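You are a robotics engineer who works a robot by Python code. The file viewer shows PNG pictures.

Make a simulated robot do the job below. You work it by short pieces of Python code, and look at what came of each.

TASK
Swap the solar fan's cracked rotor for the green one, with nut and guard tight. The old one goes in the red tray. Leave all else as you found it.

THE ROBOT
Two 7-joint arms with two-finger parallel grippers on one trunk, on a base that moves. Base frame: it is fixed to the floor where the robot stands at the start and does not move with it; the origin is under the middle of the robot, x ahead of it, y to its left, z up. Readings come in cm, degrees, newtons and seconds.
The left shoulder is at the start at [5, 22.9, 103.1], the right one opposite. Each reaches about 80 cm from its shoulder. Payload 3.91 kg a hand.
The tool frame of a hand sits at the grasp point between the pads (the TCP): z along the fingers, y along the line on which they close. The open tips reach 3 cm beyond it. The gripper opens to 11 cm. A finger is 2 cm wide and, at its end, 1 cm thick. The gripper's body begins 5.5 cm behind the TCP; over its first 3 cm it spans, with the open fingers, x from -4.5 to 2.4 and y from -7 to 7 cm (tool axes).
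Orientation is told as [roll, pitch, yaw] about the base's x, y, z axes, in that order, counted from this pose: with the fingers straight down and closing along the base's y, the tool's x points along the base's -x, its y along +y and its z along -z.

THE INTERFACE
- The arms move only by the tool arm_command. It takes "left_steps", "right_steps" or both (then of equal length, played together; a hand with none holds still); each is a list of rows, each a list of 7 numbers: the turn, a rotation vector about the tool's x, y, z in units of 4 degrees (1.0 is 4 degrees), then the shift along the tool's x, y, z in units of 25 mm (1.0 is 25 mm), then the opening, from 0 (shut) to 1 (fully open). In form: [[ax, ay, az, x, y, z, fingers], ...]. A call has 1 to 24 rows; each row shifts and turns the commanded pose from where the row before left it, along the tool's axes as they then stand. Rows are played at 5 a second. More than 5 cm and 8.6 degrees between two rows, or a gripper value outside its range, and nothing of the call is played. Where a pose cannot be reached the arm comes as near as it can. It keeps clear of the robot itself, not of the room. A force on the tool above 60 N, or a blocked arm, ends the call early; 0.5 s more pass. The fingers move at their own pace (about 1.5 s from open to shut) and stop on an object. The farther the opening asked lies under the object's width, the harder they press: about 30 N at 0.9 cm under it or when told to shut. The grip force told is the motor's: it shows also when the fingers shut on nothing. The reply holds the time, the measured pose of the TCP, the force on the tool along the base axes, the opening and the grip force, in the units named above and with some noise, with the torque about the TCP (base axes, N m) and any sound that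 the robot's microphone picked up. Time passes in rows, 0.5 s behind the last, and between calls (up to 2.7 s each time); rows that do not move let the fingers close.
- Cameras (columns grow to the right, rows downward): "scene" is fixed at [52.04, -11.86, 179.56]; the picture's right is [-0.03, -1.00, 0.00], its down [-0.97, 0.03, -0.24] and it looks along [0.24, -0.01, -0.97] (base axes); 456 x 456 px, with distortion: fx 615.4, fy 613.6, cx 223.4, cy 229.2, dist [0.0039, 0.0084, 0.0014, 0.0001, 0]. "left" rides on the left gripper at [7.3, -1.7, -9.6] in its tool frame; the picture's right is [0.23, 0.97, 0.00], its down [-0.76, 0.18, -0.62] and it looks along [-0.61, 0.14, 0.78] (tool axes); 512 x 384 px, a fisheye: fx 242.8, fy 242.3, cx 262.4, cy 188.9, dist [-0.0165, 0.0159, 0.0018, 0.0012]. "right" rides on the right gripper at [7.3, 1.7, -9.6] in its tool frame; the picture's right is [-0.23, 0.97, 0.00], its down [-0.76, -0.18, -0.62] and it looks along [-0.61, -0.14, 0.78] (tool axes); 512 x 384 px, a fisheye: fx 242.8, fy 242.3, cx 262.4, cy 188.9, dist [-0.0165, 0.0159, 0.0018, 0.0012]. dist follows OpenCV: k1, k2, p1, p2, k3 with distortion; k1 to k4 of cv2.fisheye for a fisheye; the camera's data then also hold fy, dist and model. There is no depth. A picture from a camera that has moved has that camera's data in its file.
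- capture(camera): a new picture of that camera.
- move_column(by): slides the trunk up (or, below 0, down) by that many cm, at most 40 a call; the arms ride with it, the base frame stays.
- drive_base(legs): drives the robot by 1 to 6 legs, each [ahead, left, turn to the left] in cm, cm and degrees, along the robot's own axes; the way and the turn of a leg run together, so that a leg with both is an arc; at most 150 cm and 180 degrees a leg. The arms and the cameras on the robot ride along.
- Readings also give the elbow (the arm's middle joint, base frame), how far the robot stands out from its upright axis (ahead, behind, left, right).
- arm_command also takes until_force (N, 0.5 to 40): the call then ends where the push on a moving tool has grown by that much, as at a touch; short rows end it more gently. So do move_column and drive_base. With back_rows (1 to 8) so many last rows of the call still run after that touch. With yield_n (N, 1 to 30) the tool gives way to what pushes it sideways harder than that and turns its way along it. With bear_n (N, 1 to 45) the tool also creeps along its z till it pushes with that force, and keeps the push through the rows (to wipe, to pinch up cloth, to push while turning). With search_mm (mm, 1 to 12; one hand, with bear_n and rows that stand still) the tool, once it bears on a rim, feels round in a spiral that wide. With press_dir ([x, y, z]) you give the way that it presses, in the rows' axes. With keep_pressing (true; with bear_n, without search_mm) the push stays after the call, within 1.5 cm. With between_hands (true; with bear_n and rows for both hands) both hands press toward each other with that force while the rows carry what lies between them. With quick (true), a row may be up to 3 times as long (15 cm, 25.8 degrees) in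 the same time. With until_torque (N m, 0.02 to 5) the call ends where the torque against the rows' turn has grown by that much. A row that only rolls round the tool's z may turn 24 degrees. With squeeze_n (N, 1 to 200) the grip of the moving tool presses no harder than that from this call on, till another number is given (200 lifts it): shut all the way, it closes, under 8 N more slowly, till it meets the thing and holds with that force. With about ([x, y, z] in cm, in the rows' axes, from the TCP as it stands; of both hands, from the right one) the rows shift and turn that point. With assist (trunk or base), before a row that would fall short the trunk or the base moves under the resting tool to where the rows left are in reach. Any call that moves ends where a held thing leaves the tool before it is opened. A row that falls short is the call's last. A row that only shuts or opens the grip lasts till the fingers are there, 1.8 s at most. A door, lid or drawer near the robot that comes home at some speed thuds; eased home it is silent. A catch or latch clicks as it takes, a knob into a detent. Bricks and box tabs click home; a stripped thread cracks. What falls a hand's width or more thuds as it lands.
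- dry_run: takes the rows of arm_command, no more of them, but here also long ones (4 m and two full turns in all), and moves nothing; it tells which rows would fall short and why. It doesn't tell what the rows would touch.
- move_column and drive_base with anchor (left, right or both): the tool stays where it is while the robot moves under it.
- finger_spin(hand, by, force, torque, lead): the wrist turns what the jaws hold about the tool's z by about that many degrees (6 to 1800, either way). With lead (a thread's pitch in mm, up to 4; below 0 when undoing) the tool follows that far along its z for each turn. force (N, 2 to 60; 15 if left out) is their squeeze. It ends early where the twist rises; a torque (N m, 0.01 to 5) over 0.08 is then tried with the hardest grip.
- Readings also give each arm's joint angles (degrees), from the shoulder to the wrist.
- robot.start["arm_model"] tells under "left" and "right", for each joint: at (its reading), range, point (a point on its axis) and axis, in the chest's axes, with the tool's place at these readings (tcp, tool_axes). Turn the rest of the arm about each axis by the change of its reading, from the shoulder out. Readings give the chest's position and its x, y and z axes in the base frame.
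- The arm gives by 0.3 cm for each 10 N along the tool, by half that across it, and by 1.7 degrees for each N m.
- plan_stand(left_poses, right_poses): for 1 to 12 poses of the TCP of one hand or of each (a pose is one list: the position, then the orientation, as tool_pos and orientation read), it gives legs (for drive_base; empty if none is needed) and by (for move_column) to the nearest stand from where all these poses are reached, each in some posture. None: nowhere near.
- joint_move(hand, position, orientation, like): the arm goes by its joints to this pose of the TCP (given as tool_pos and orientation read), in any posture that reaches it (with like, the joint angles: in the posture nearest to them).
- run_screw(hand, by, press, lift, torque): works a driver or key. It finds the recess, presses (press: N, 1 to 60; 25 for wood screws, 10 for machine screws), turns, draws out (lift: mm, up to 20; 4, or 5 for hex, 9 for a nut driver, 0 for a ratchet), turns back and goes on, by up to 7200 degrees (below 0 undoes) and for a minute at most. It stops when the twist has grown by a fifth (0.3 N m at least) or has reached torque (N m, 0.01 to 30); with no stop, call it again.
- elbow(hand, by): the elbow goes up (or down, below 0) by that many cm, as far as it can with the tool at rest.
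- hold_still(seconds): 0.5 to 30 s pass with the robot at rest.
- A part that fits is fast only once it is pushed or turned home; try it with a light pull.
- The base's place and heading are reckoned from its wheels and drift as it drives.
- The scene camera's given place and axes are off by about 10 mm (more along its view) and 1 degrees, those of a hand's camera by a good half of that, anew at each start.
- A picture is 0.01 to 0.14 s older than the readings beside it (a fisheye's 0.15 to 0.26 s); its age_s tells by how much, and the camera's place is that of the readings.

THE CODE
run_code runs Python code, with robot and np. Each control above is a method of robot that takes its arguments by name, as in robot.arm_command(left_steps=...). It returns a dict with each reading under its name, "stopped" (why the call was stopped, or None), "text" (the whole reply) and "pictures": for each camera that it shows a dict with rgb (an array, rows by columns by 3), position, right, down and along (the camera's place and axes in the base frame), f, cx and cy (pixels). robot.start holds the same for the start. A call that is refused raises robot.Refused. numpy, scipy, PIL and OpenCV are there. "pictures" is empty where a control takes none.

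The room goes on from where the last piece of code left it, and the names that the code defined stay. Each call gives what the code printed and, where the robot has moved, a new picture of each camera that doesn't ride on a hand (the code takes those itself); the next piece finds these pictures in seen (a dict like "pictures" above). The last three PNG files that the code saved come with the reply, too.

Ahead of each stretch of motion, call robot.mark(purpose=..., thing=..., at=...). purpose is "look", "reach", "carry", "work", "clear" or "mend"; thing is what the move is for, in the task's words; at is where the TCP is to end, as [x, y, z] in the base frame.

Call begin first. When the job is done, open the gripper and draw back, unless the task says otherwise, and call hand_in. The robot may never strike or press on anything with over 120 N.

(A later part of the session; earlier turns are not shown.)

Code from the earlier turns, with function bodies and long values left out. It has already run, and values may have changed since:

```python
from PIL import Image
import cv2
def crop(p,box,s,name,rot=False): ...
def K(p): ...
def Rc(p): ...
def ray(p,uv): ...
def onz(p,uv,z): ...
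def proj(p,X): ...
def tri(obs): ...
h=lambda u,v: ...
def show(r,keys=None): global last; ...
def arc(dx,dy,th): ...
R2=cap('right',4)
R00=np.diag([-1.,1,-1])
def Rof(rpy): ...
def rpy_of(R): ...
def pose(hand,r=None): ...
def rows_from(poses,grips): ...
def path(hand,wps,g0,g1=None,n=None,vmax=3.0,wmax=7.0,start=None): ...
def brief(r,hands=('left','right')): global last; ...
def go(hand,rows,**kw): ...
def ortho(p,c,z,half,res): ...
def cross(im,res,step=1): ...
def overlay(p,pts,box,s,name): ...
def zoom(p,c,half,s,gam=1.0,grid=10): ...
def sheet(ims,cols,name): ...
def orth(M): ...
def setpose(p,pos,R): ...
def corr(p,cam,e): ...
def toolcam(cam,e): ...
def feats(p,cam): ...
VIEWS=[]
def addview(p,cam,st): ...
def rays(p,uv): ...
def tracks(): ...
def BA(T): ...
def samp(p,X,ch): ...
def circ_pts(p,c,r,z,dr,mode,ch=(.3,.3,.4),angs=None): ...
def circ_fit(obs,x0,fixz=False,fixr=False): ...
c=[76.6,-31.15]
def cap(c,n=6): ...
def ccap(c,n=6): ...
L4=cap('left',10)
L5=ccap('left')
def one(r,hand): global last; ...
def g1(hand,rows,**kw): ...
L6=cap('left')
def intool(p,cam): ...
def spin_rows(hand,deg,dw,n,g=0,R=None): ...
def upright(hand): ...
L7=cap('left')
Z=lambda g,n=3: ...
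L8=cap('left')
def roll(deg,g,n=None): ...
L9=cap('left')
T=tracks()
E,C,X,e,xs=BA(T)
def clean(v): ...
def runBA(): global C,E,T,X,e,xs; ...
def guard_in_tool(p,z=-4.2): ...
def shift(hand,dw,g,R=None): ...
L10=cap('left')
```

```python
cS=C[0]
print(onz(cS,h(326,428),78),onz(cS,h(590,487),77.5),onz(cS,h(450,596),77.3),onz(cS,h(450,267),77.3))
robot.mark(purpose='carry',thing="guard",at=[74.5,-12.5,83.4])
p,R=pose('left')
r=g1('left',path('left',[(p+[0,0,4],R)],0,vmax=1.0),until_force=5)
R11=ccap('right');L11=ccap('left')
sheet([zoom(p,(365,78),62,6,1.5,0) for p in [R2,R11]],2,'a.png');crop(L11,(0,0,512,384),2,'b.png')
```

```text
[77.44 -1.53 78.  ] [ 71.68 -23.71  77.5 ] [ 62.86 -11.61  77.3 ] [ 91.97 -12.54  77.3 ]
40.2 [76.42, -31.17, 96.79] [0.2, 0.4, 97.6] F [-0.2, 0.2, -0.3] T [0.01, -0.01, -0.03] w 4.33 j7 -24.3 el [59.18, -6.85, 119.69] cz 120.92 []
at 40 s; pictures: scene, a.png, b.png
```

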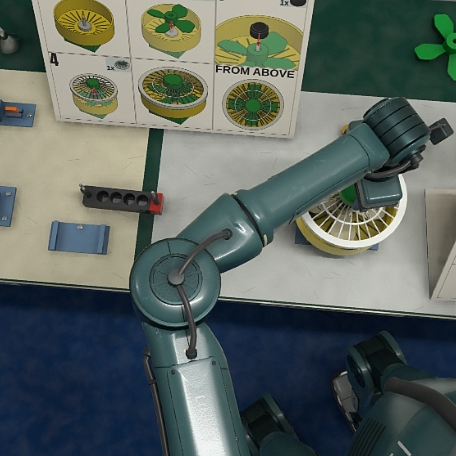

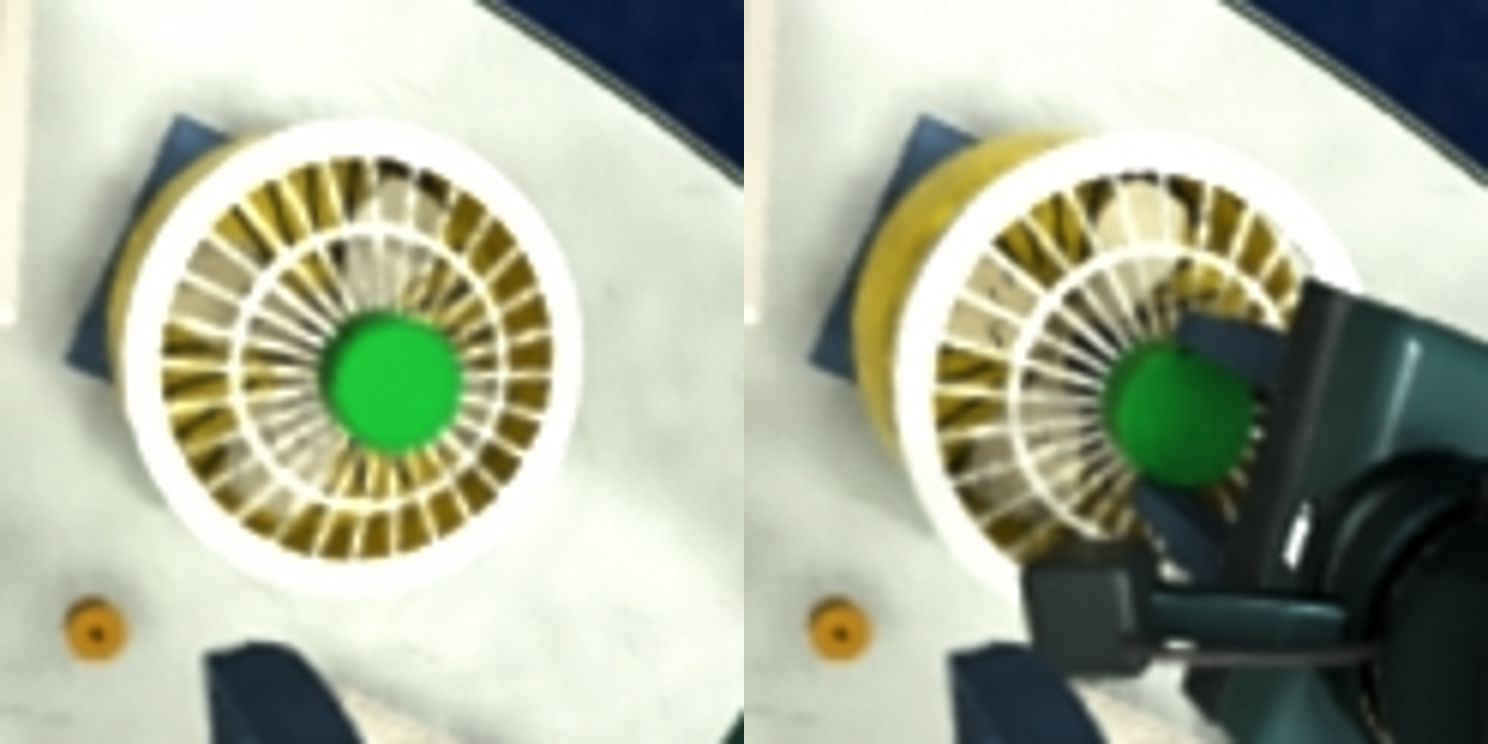

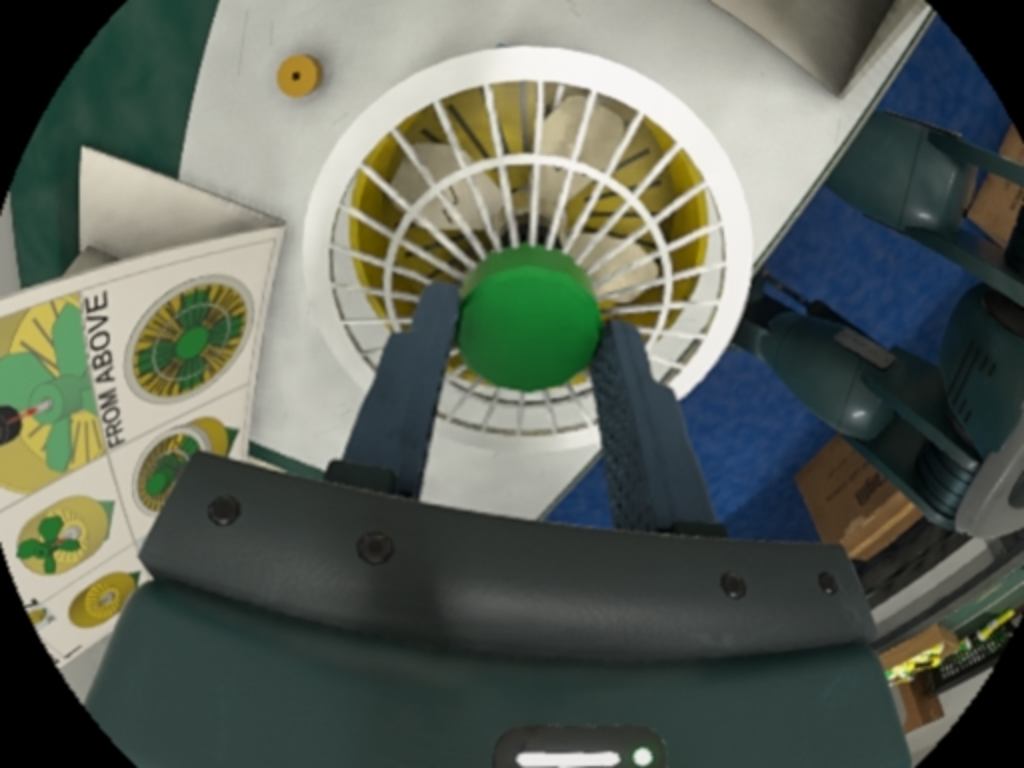

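```python
GP=np.array([74,-12.2])
robot.mark(purpose='carry',thing="guard",at=[74,-12.2,83.4])
rows=path('left',[([74.3,-15,96.5],[0,0,60]),([*GP,92.5],[0,0,50]),([*GP,85.3],[0,0,45])],0,vmax=2.5)
print(len(rows),robot.dry_run(left_steps=rows)['text'])
r=g1('left',rows)
p,R=pose('left')
r=g1('left',path('left',[([*GP,82.4],[0,0,45])],0,n=16),until_force=3)
S12=cap('scene');R12=cap('right');L12=cap('left')
crop(L12,(0,0,512,384),2,'b.png');sheet([zoom(S12,(348,208),62,6,1,0),zoom(R12,(360,78),62,6,1.5,0)],2,'a.png')
```

```text
14 every row is in reach
43.4 [73.99, -12.04, 85.44] [0.1, -0.3, 45.4] F [1.0, -0.4, -1.8] T [-0.02, -0.03, 0.02] w 4.33 j7 -90.9 el [52.08, 5.85, 114.79] cz 120.92 []
45.4 [74.05, -12.15, 84.7] [0.4, -0.5, 44.9] F [0.3, -1.1, 0.8] T [0.01, 0.05, 0.03] w 4.33 j7 -91.7 el [52.28, 5.27, 114.19] cz 120.91 ["stopped in row 7 (left hand): the force on the tool changed by as much as was asked; the commanded pose now lies on the row's line, as far along as the tool got"]
at 45 s; pictures: scene, b.png, a.png
```

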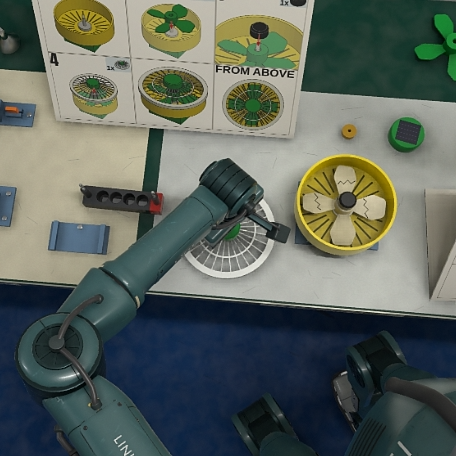

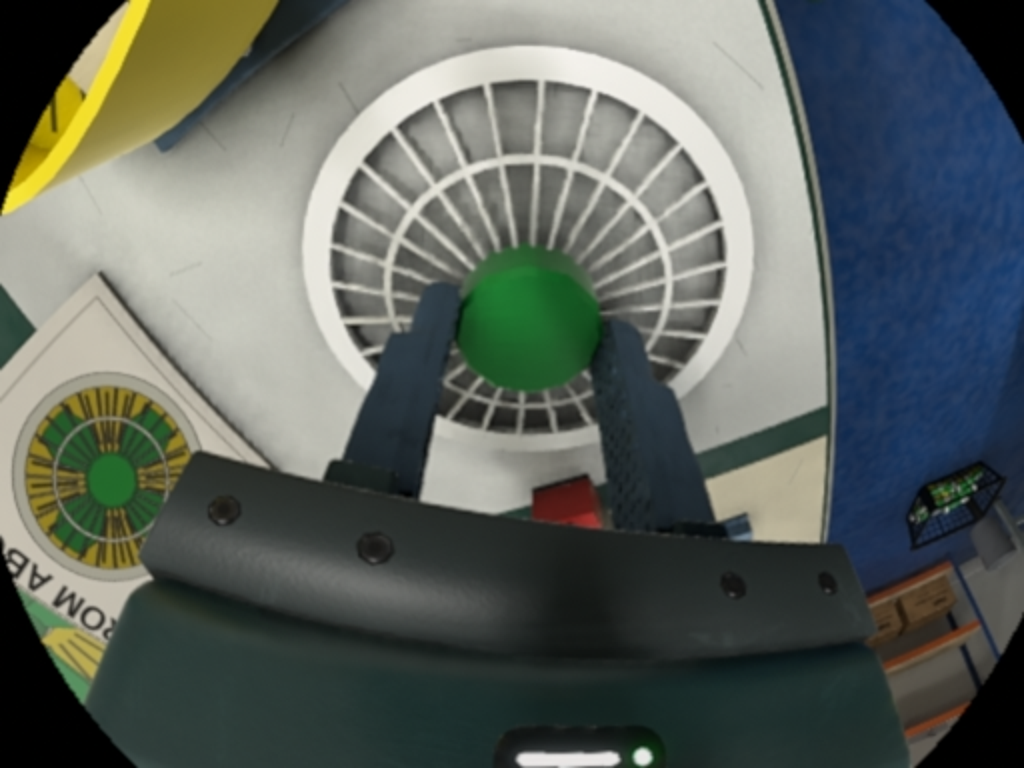

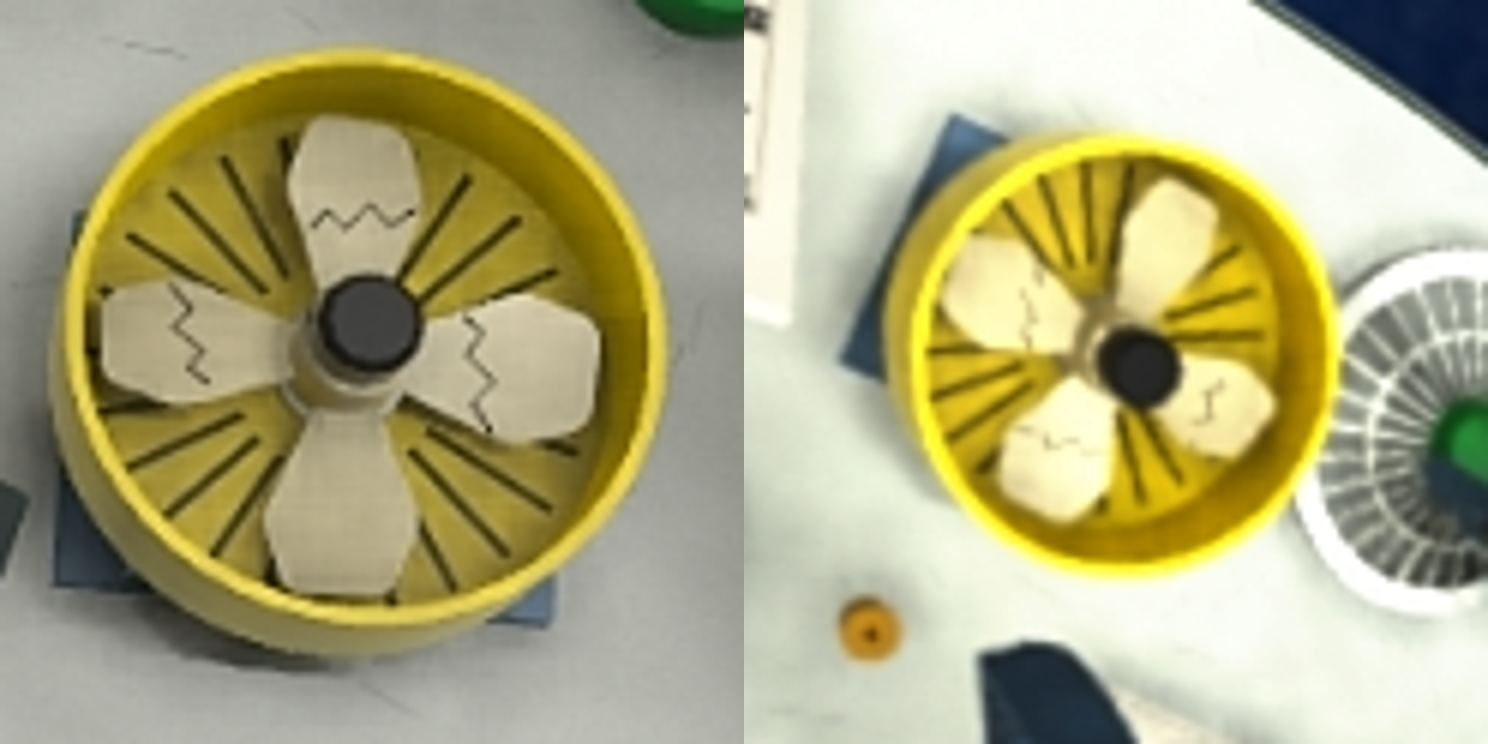

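```python
addview(L12,'left',2);clean(VIEWS[-1])
cS12=setpose(S12,C[0]['position'],Rc(C[0]));cR12=setpose(R12,C[4]['position'],Rc(C[4]));cL12=corr(L12,'left',E['left'])
print('sheet corner',tri([(cL12,h(100,272)),(L11,h(287,224)),(C[3],h(393,261)),(C[9],h(814,212))]))
print('stripe',tri([(cL12,h(826,406)),(C[3],h(687,240)),(C[5],h(927,327)),(C[4],h(921,155))]))
print('nut',tri([(cS12,(286+372/6-.5,146+322/6-.5)),(cR12,(298+(1146-744)/6-.5,16+371/6-.5))]))
c=[76.35,-31.15]
Y=(.5,.5,-.3)
print('shroud',circ_fit([(p,circ_pts(p,c,7.7,86.5,.6,'ridge',Y)) for p in [cS12,cR12]],[*c,86.5,7.7]))
sheet([zoom(S12,(230,232),55,7,1,0),zoom(R12,(415,85),55,7,1.5,0)],2,'a.png')
sheet([cross(ortho(p,c,86.5,9,.03),.03) for p in [cS12,cR12,cL12]],3,'b.png')
```

```text
sheet corner (array([ 90.41, -24.27,  78.22]), [0.15, 0.16, 0.23, 0.04])
stripe (array([64.42,  1.72, 77.43]), [0.29, 0.11, 0.13, 0.29])
nut (array([ 76.45, -31.09,  87.39]), [0.06, 0.06])
shroud (array([ 76.43, -31.1 ,  86.4 ,   7.55]), np.float64(0.25208260726728915))
at 45 s; pictures: a.png, b.png
```

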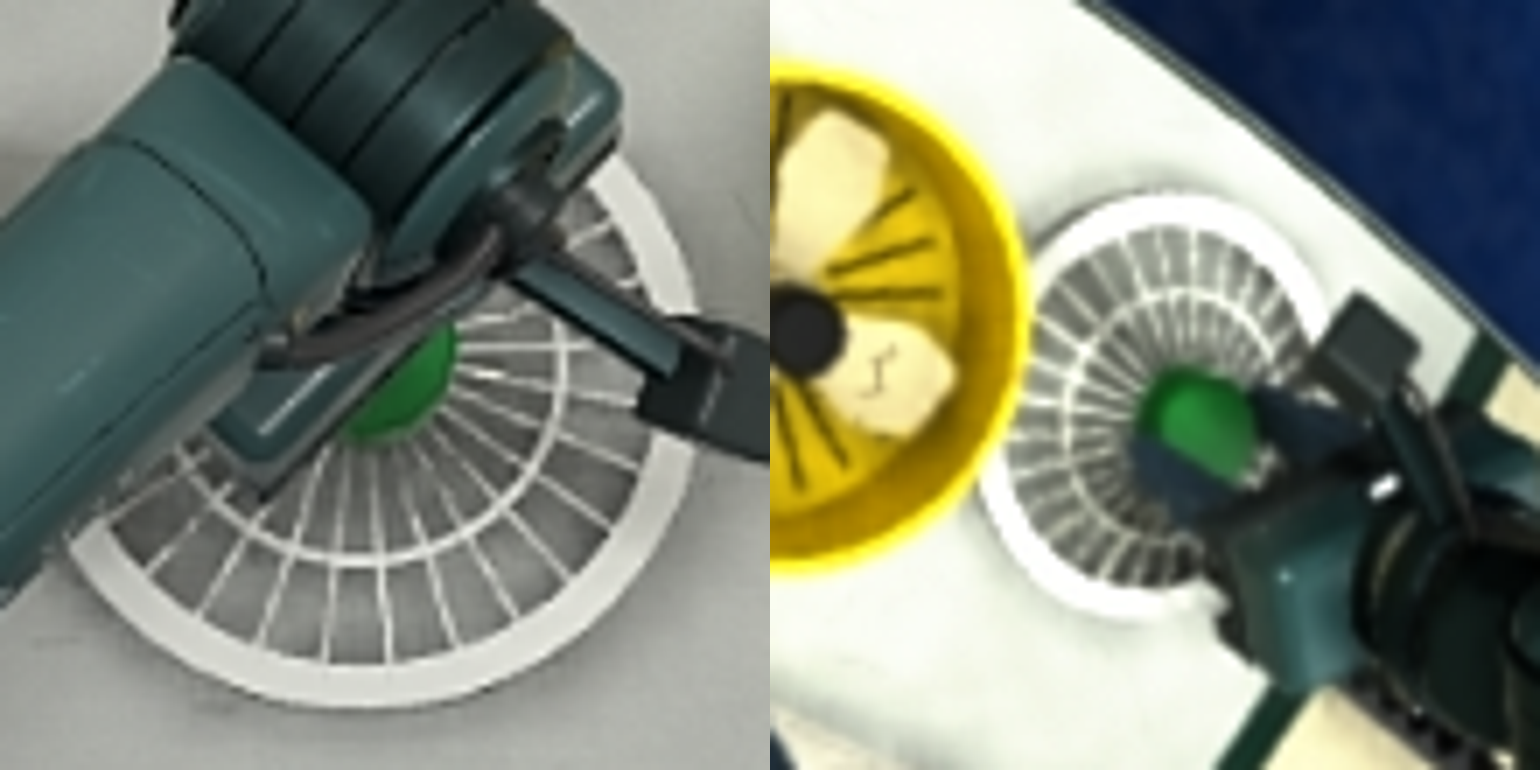

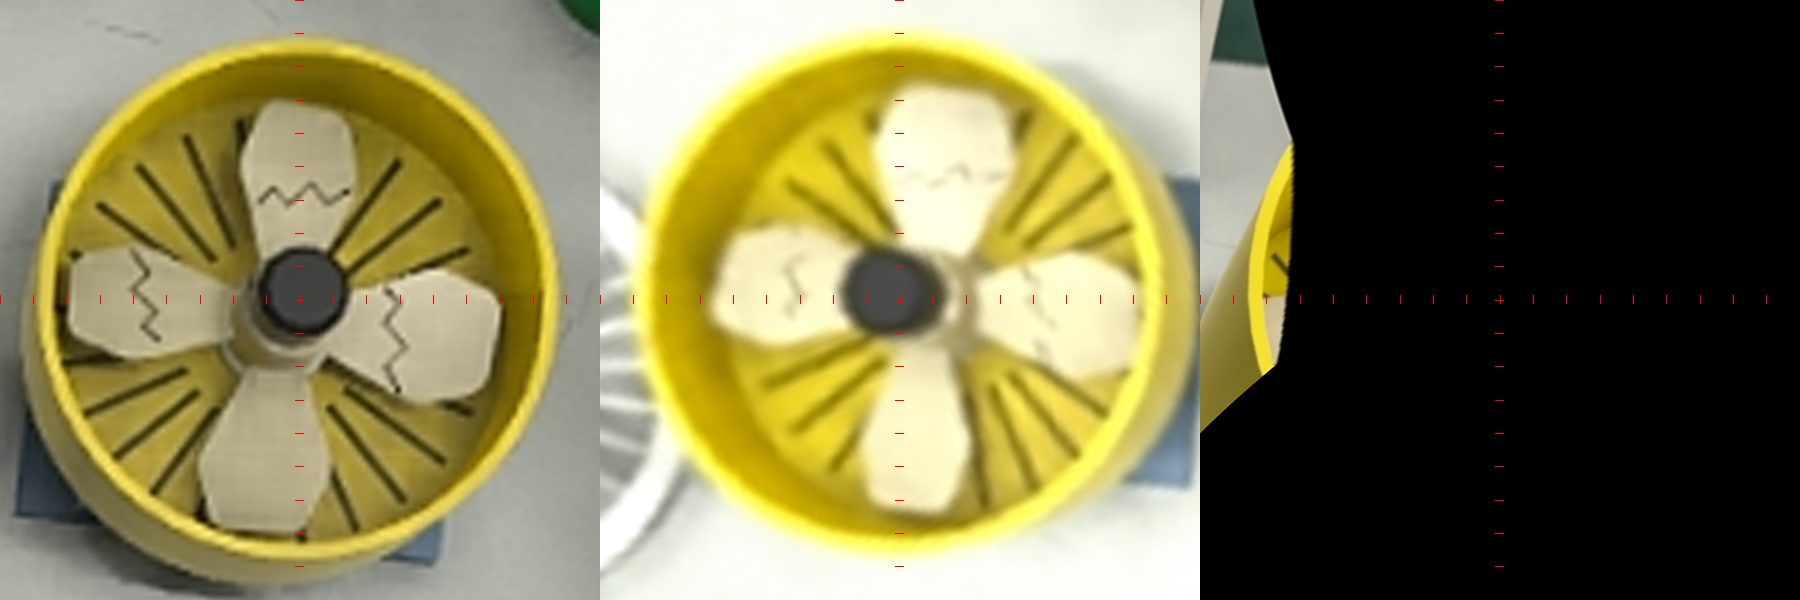

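```python
r=g1('left',[[0,0,0,0,0,.12/2.5,0]]*16,until_force=5)
```

```text
46.6 [73.98, -12.15, 84.71] [0.4, -0.5, 44.9] F [-0.1, -0.4, -0.4] T [0.08, 0.02, -0.02] w 4.33 j7 -91.7 el [52.2, 5.33, 113.96] cz 120.91 ["stopped in row 4 (left hand): the force on the tool changed by as much as was asked; the commanded pose now lies on the row's line, as far along as the tool got"]
at 47 s; pictures: scene
```

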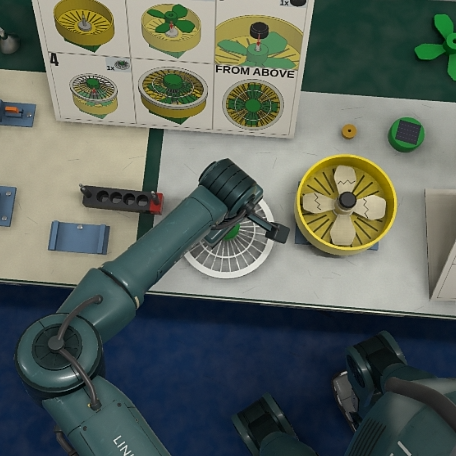

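```python
def flats(p,c,r,z,dr,mode,ch=(.3,.3,.4),ns=(6,8,10,12),angs=None):
    uv=circ_pts(p,c,r,z,dr,mode,ch,np.arange(0,360,2) if angs is None else angs);P=np.array([onz(p,u,z) for u in uv])
    a=np.arctan2(P[:,1]-c[1],P[:,0]-c[0]);rr=np.hypot(P[:,1]-c[1],P[:,0]-c[0])
    for n in ns:
        A=np.stack([np.ones_like(a)]+[f(k*a) for k in(1,2,3,4,n) for f in(np.cos,np.sin)],1);w=np.linalg.lstsq(A,rr,rcond=None)[0]
        print(n,w[:3],round(np.hypot(*w[-2:]),4),'vertex at',round(np.degrees(np.arctan2(w[-1],w[-2]))/n,1))
flats(cS12,[76.45,-31.09],1.1,87.4,.2,'down')
GUARD_POSE=pose('left')
robot.mark(purpose='clear',thing="guard",at=[74,-12.2,90])
r=g1('left',Z(.5,1))
robot.mark(purpose='reach',thing="nut",at=[76.35,-31.12,89.5])
rows=path('left',[([74,-12.4,89],[0,0,45]),([74.8,-18,93.8],[0,0,30]),([76.35,-31.12,93.5],[0,0,0])],.5,.45,vmax=2.5)
r=g1('left',rows)
L13=cap('left',10);crop(L13,(100,0,420,280),3.5,'a.png')
```

```text
6 [ 1.08 -0.05 -0.03] 0.0097 vertex at 8.1
8 [ 1.08 -0.05 -0.03] 0.0069 vertex at 17.0
10 [ 1.08 -0.05 -0.03] 0.007 vertex at 15.0
12 [ 1.08 -0.05 -0.03] 0.0124 vertex at -6.7
47.1 [73.78, -12.02, 84.57] [0.0, -0.1, 44.9] F [-0.3, 0.0, 0.1] T [0.01, 0.03, 0.02] w 5.55 j7 -91.8 el [52.01, 5.81, 114.15] cz 120.92 []
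50.1 [76.32, -31.2, 93.59] [0.5, -0.1, 0.0] F [-0.2, -0.3, 0.1] T [-0.06, -0.02, -0.01] w 4.93 j7 -122.2 el [59.05, -7.16, 117.81] cz 120.92 []
at 50 s; pictures: scene, a.png
```

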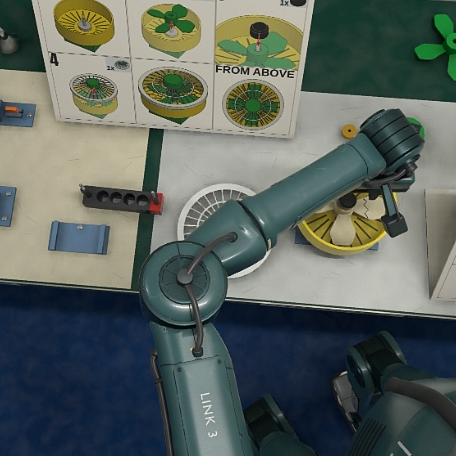

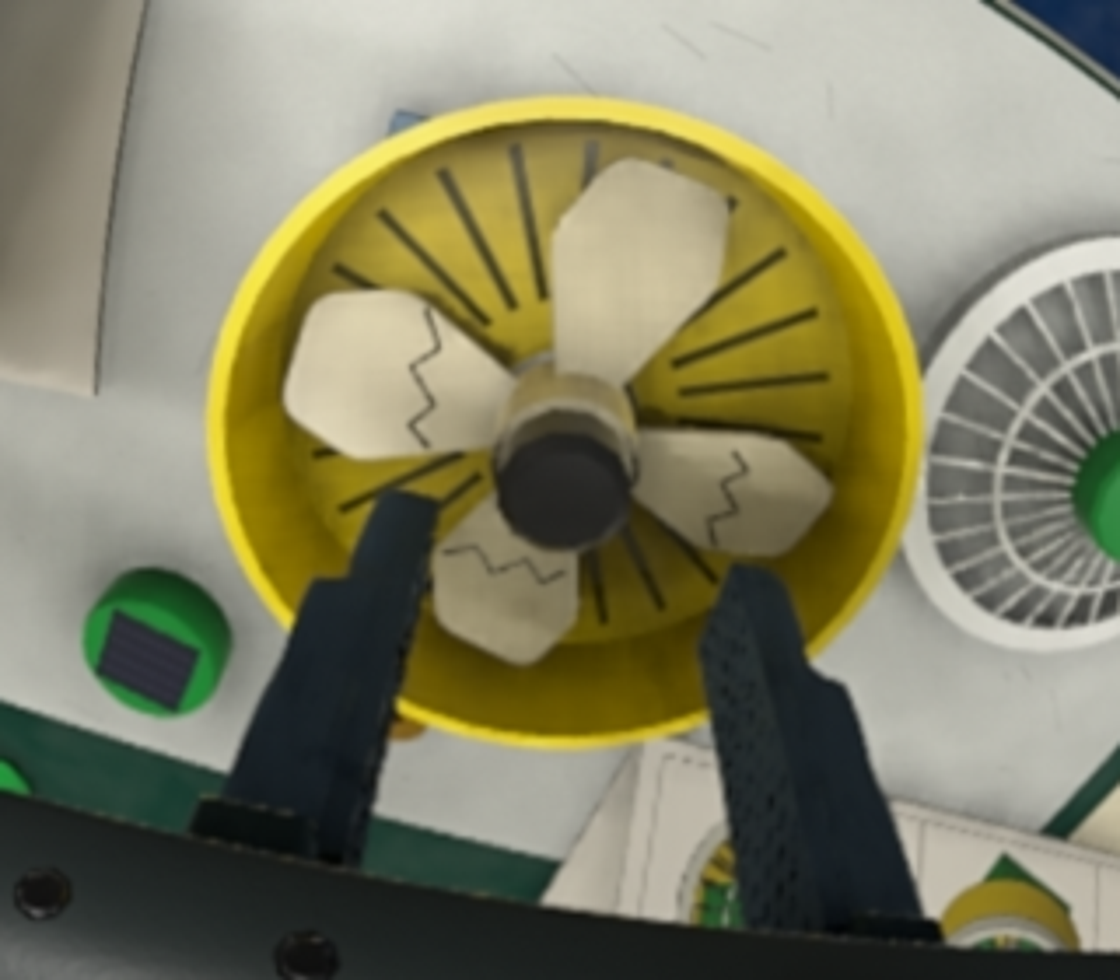

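```python
cL13=corr(L13,'left',E['left']);print(L13['tcp'],rpy_of(L13['Rt']))
sh=circ_fit([(p,circ_pts(p,c,7.55,86.5,.45,'ridge',Y)) for p in [cS12,cR12,cL13]],[*c,86.5,7.55]);print(sh)
print(circ_fit([(cL13,circ_pts(cL13,c,7.55,86.5,.45,'ridge',Y))],[*c,86.5,7.53],fixr=True))
print('outer',circ_fit([(cL13,circ_pts(cL13,c,7.75,86.5,.45,'up',(0,0,1)))],[*c,86.5,7.75],fixz=True))
print('inner',circ_fit([(cL13,circ_pts(cL13,c,7.35,86.5,.45,'up',Y))],[*c,86.5,7.35],fixz=True))
def rings(c,rz,step=10):
    a=np.radians(np.arange(0,360,step));return [[c[0]+r*np.cos(t),c[1]+r*np.sin(t),z] for r,z in rz for t in a]
Image.fromarray(zoom(L13,(261,128),40,12,.6)).save('a.png')
def axis_pt(p,uv,c):
    o,d=ray(p,uv);t=((np.array(c[:2])-o[:2])@d[:2])/(d[:2]@d[:2]);return o+d*t
overlay(cL13,rings(sh[0],[(1.3,87.3),(1.3,86),(1.5,85.8),(1.5,83.5)]),(221,88,301,168),12,'b.png')
```

```text
[ 76.47 -31.17  93.42] [ 0.42 -0.01 -0.04]
(array([ 76.43, -31.36,  86.66,   7.51]), np.float64(0.5258224296654825))
(array([ 76.44, -31.37,  86.62,   7.53]), np.float64(0.16908014355870704))
outer (array([ 76.48, -31.16,  86.5 ,   7.6 ]), np.float64(0.7196781445392844))
inner (array([ 76.47, -31.36,  86.5 ,   7.41]), np.float64(0.10716420706234381))
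at 50 s; pictures: a.png, b.png
```

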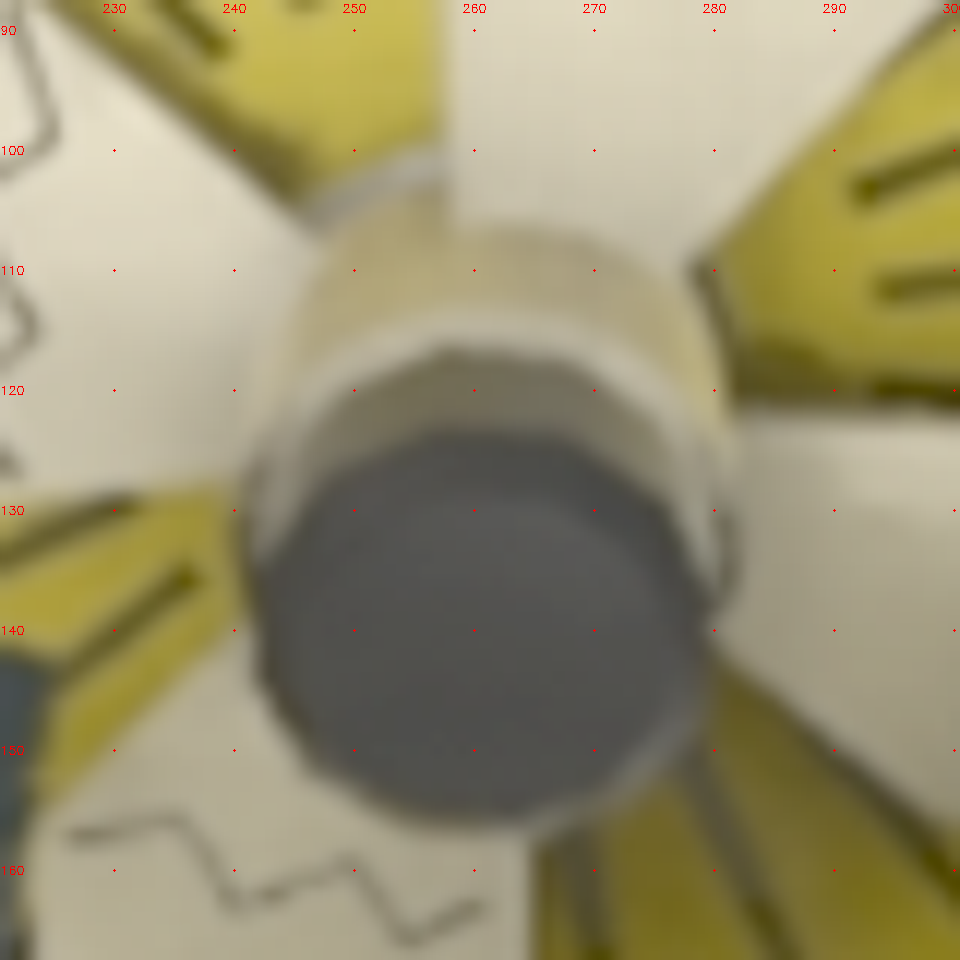

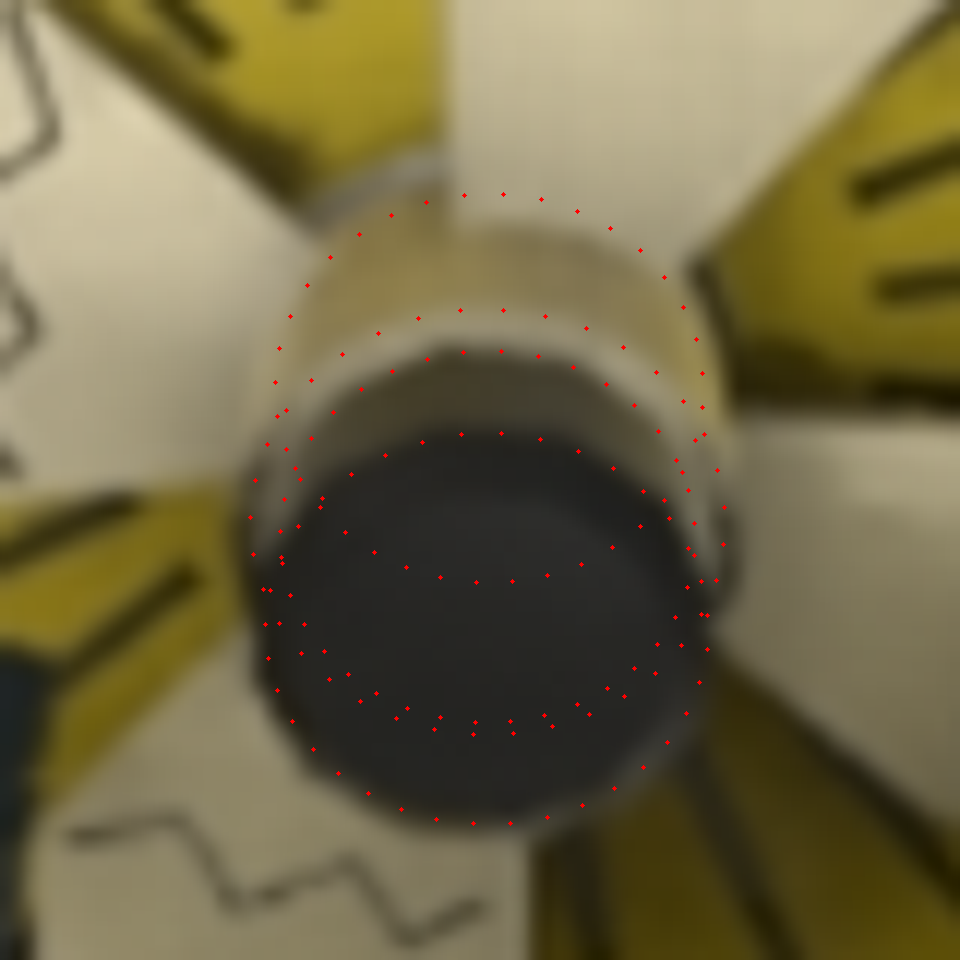

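```python
flats(cL13,[76.44,-31.36],1.35,87.3,.15,'up',ns=(12,))
rows=path('left',[([76.43,-31.34,91.2],[0,0,-19]),([76.43,-31.34,89.5],[0,0,-21.7])],.45,.36,vmax=1,wmax=6,start=(L13['tcp'],L13['Rt']))
r=g1('left',rows,until_force=6)
L14=cap('left',10);cL14=corr(L14,'left',E['left']);print(L14['tcp'])
def shroud(p,cc=c):
    return circ_fit([(p,circ_pts(p,cc,7.53,86.6,.45,'ridge',Y))],[*cc,86.6,7.53],fixr=True)
sh=shroud(cL14);print(sh)
overlay(cL14,rings(sh[0],[(1.35,87.3+sh[0][2]-86.62),(1.35,86+sh[0][2]-86.62)]),(200,100,330,220),8,'b.png')
```

```text
12 [ 1.35 -0.01 -0.04] 0.0146 vertex at -4.4
52.6 [76.38, -31.55, 89.63] [-0.2, 0.0, -21.6] F [-0.3, -0.1, 0.3] T [0.02, -0.01, 0.03] w 3.9 j7 -144.8 el [58.96, -8.16, 115.67] cz 120.92 []
[ 76.43 -31.48  89.64]
(array([ 76.38, -31.12,  86.88,   7.53]), np.float64(0.3202756109367103))
at 53 s; pictures: scene, b.png
```

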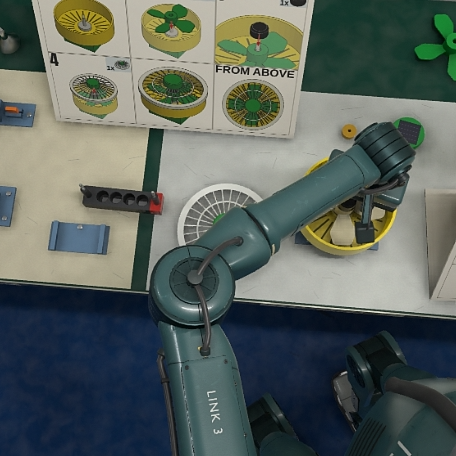

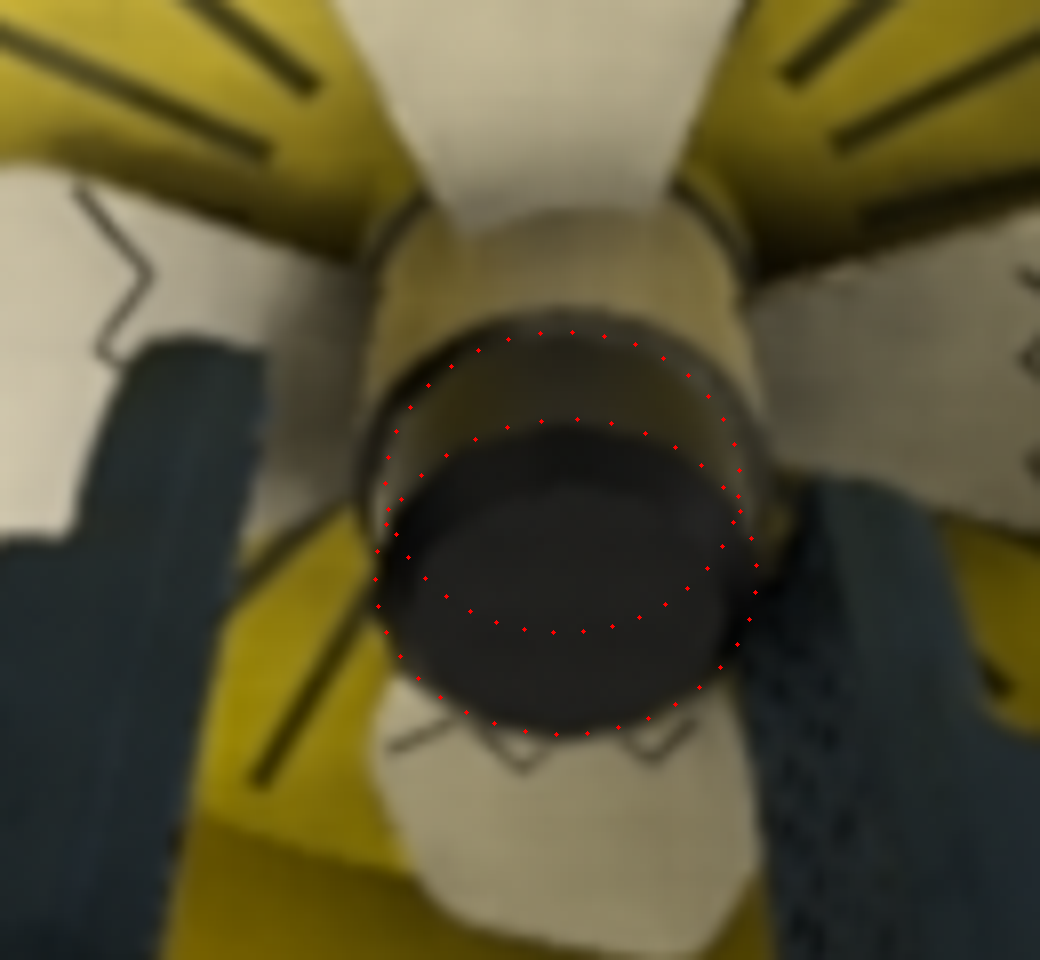

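```python
robot.mark(purpose='work',thing="nut",at=[76.37,-31.13,89.6])
r=g1('left',shift('left',[-.05,.36,0],.32)+Z(.32,1)+Z(0,1))
L15=cap('left');cL15=corr(L15,'left',E['left']);print(L15['tcp'],shroud(cL15))
S15=cap('scene')
r=g1('left',[[0,0,-.6,0,0,0,0]]*10,until_torque=.35)
L16=cap('left');cL16=corr(L16,'left',E['left']);print(L16['tcp'],shroud(cL16));S16=cap('scene')
sheet([zoom(p,(348,208),62,5,1,0) for p in [S15,S16]],2,'a.png')
sheet([zoom(p,(262,160),62,5,.6,0) for p in [L15,L16]],2,'b.png')
```

```text
53.6 [76.17, -31.04, 89.8] [-0.3, 0.0, -21.6] F [0.1, -0.3, -0.4] T [-0.01, 0.02, 0.01] w 2.65 j7 -144.8 el [58.61, -7.74, 115.82] cz 120.92 []
[ 76.27 -31.16  89.63] (array([ 76.32, -31.19,  86.8 ,   7.53]), np.float64(0.2113307104058782))
56.7 [76.17, -31.04, 89.81] [-0.2, 0.0, 2.2] F [-4.0, 0.4, 3.4] T [-0.03, 0.01, -0.05] w 2.64 j7 -121.1 el [58.56, -7.85, 115.7] cz 120.86 []
[ 76.25 -31.1   89.74] (array([ 76.27, -31.1 ,  86.89,   7.53]), np.float64(0.258958277424542))
at 57 s; pictures: scene, a.png, b.png
```

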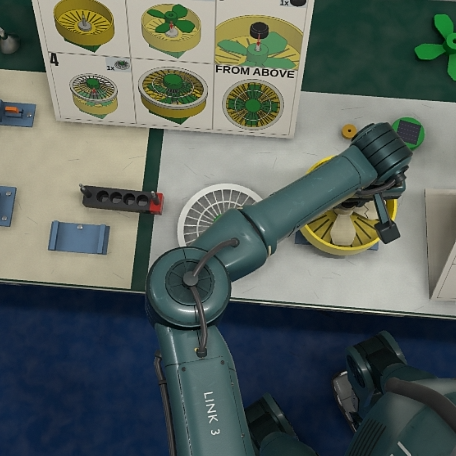

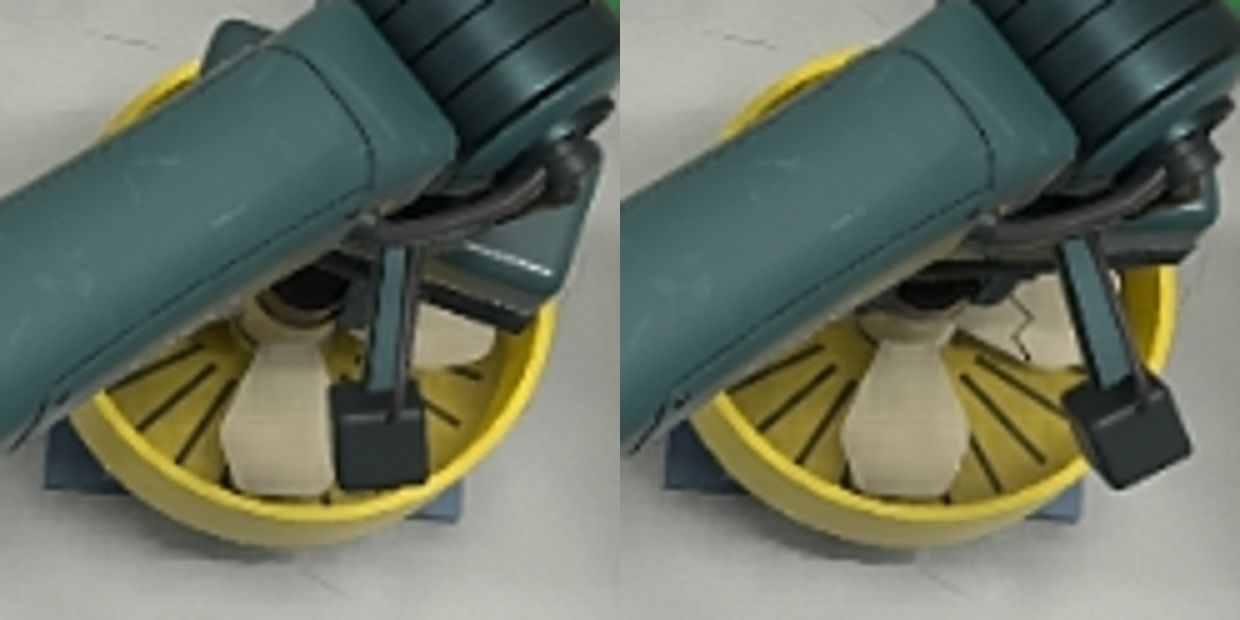

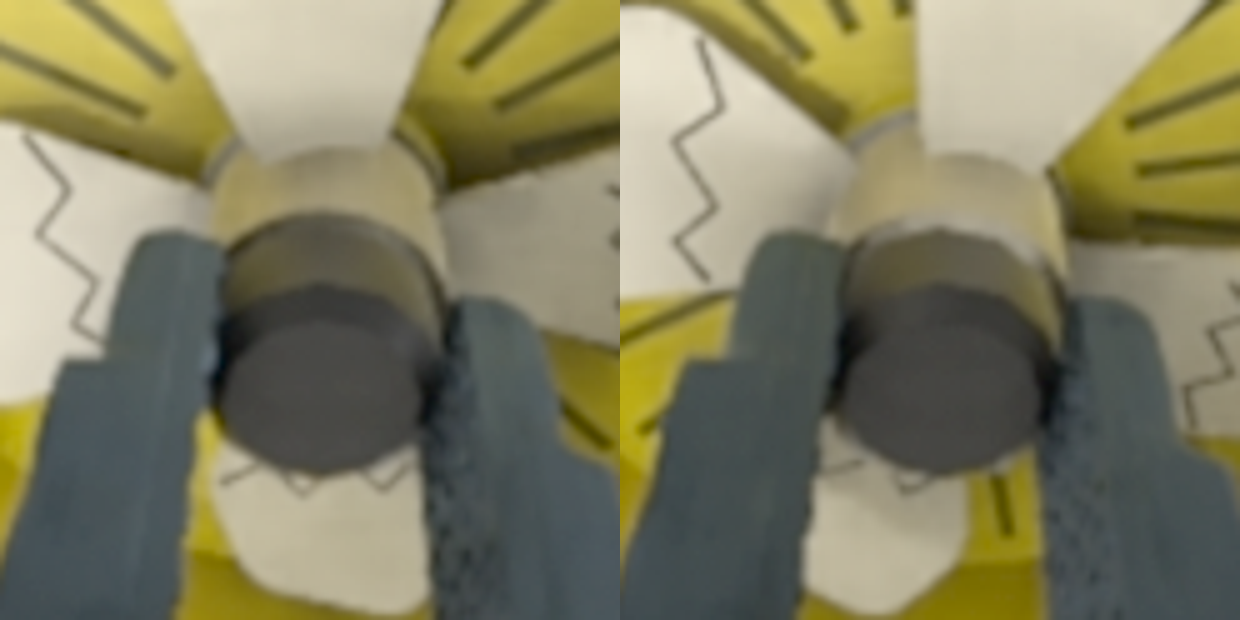

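```python
tot=24
for k in range(4):
    F=np.array(last['left_wrist_force'])
    dw=[F[0]*.012,F[1]*.012,np.clip((F[2]+3.5)*.028,-.1,.2)+.25*67.5/360]
    r=g1('left',spin_rows('left',67.5,dw,10,R=upright('left')),until_torque=.3);tot+=67.5;print(tot,np.array(dw))
    if r['stopped'] or (k>0 and r['left_wrist_force'][2]>-1.2 and F[2]<.8): break
L17=cap('left');cL17=corr(L17,'left',E['left']);print(L17['tcp'],shroud(cL17))
sheet([zoom(p,(262,160),62,5,.6,0) for p in [L16,L17]],2,'b.png')
```

```text
59.2 [76.21, -31.03, 89.84] [0.1, 0.2, 70.1] F [-0.1, -1.0, -4.5] T [-0.01, -0.05, -0.01] w 2.64 j7 -53.2 el [58.63, -7.37, 115.2] cz 120.9 []
91.5 [-0.05  0.    0.24]
61.5 [76.18, -31.03, 89.85] [0.0, 0.1, 137.6] F [-1.6, 0.8, -3.8] T [0.12, -0.03, -0.04] w 2.64 j7 14.5 el [58.62, -7.35, 114.42] cz 120.91 []
159.0 [-0.   -0.01  0.02]
63.9 [76.32, -31.12, 89.59] [0.0, 0.1, -155.1] F [-0.5, -0.3, -2.4] T [0.09, 0.0, 0.01] w 2.64 j7 81.2 el [58.15, -7.39, 113.49] cz 120.91 []
226.5 [-0.02  0.01  0.04]
66.6 [76.35, -31.08, 89.76] [-0.2, -0.3, -87.5] F [-2.3, -0.2, -5.5] T [0.04, 0.17, 0.01] w 2.64 j7 147.8 el [58.21, -7.54, 112.23] cz 120.91 []
294.0 [-0.01 -0.    0.08]
[ 76.3  -31.19  89.8 ] (array([ 76.27, -31.23,  86.9 ,   7.53]), np.float64(0.38645003130846656))
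at 67 s; pictures: scene, b.png
```

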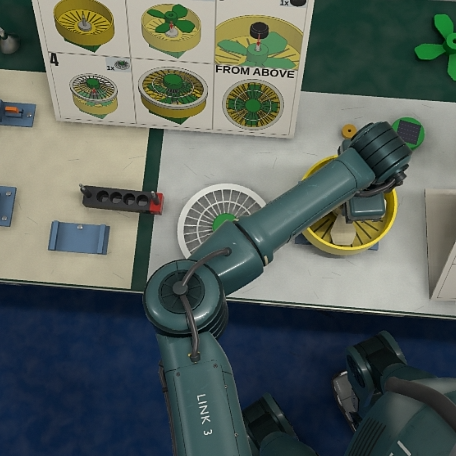

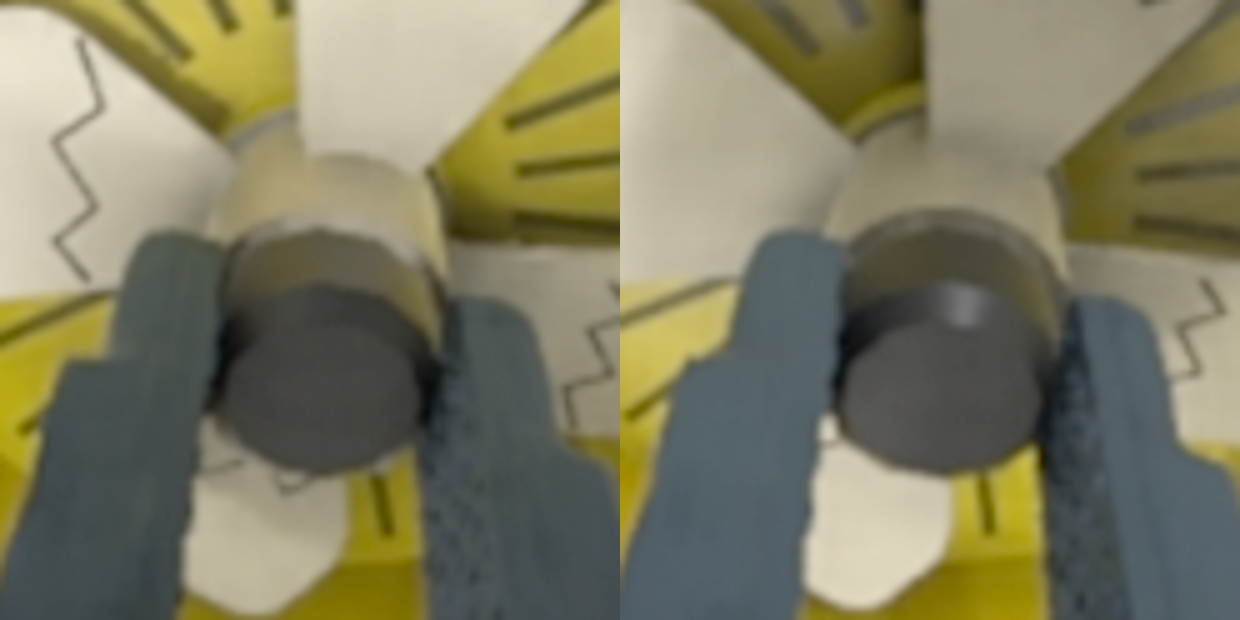

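```python
def undo_stroke():
    global tot
    F=np.array(last['left_wrist_force'])
    r=g1('left',shift('left',[F[0]*.008,F[1]*.008,F[2]*.028],0)+Z(.32,1)+roll(-300,.32)+Z(0,1)+Z(0,1))
    for k in range(3):
        F=np.array(last['left_wrist_force'])
        dw=[F[0]*.008,F[1]*.008,np.clip((F[2]+4)*.028,-.1,.2)+.125*100/360]
        r=g1('left',spin_rows('left',100,dw,13,R=upright('left')),until_torque=.3);tot+=100;print(tot,np.array(dw))
        if r['stopped'] or r['left_wrist_force'][2]>-1.2: return True
    return False
print(undo_stroke())
L18=cap('left');cL18=corr(L18,'left',E['left']);print(L18['tcp'],shroud(cL18))
sheet([zoom(p,(262,160),62,5,.6,0) for p in [L17,L18]],2,'b.png')
```

```text
71.4 [76.37, -31.12, 89.78] [-0.6, 0.0, -27.5] F [-1.0, -1.8, 0.6] T [-0.01, 0.03, -0.02] w 2.64 j7 -150.8 el [59.17, -7.64, 116.31] cz 120.91 []
74.4 [76.33, -31.09, 89.92] [-0.2, 0.2, 72.0] F [-0.8, 0.2, 0.7] T [0.03, -0.14, -0.03] w 2.64 j7 -50.8 el [58.69, -7.58, 115.74] cz 120.91 []
394.0 [-0.01 -0.01  0.16]
True
[ 76.26 -31.07  89.85] (array([ 76.26, -31.12,  86.83,   7.53]), np.float64(0.23499198859529302))
at 74 s; pictures: scene, b.png
```

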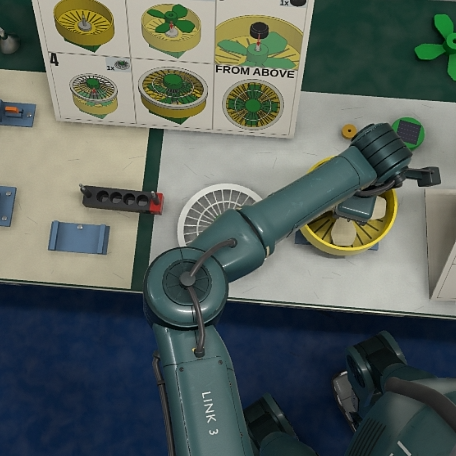

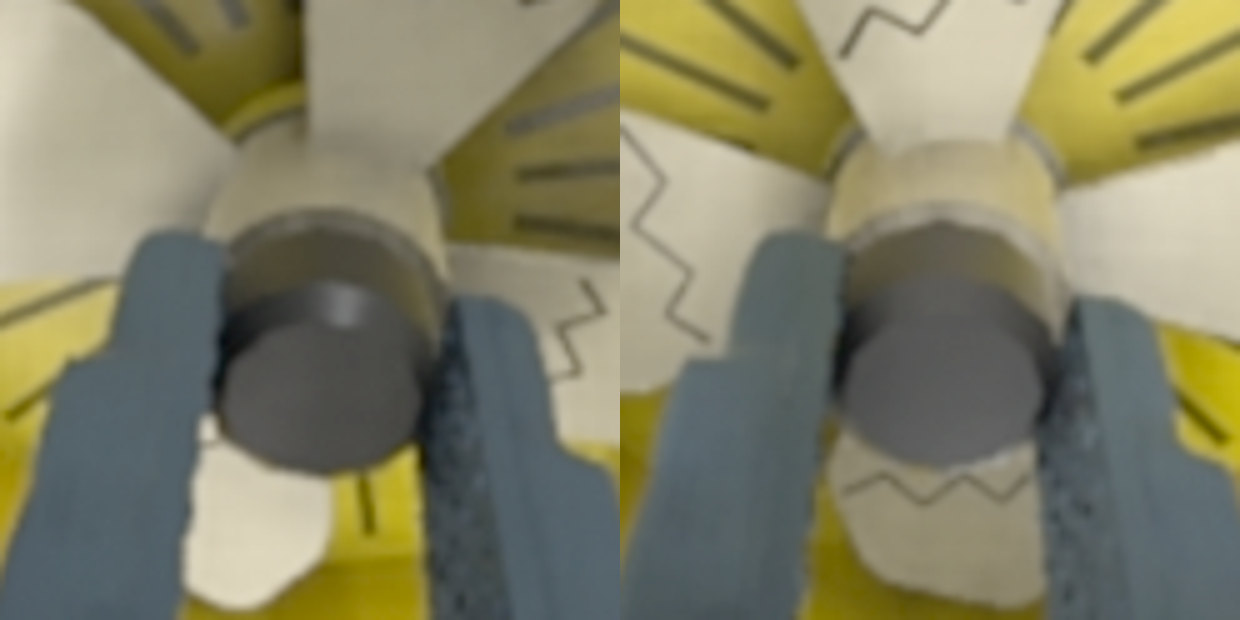

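```python
r=g1('left',spin_rows('left',40,[0,0,.22],6,R=upright('left'))+Z(0,2),until_force=6);tot+=40
```

```text
76.1 [76.42, -31.14, 89.9] [0.2, 0.1, 112.5] F [-0.9, -0.3, -5.6] T [0.01, 0.02, -0.01] w 2.64 j7 -10.8 el [58.89, -7.4, 115.11] cz 120.92 []
at 76 s; pictures: scene
```

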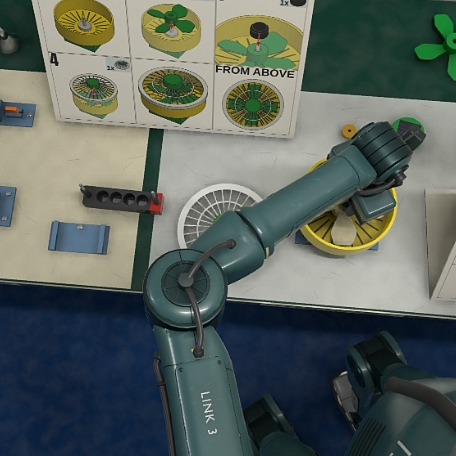

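```python
r=g1('left',spin_rows('left',160,[0,0,.08],20,R=upright('left'))+Z(0,2),until_torque=.3);tot+=160;print(tot)
L19=cap('left');cL19=corr(L19,'left',E['left']);print(L19['tcp'],shroud(cL19))
sheet([zoom(p,(262,160),62,5,.6,0) for p in [L18,L19]],2,'b.png')
```

```text
80.6 [76.44, -31.15, 89.93] [-0.3, -0.3, -87.8] F [-1.1, 0.2, -5.4] T [-0.03, 0.01, -0.01] w 2.64 j7 147.8 el [58.09, -7.51, 112.76] cz 120.92 []
594.0
[ 76.28 -31.12  89.86] (array([ 76.27, -31.12,  86.82,   7.53]), np.float64(0.4457624988374481))
at 81 s; pictures: scene, b.png
```

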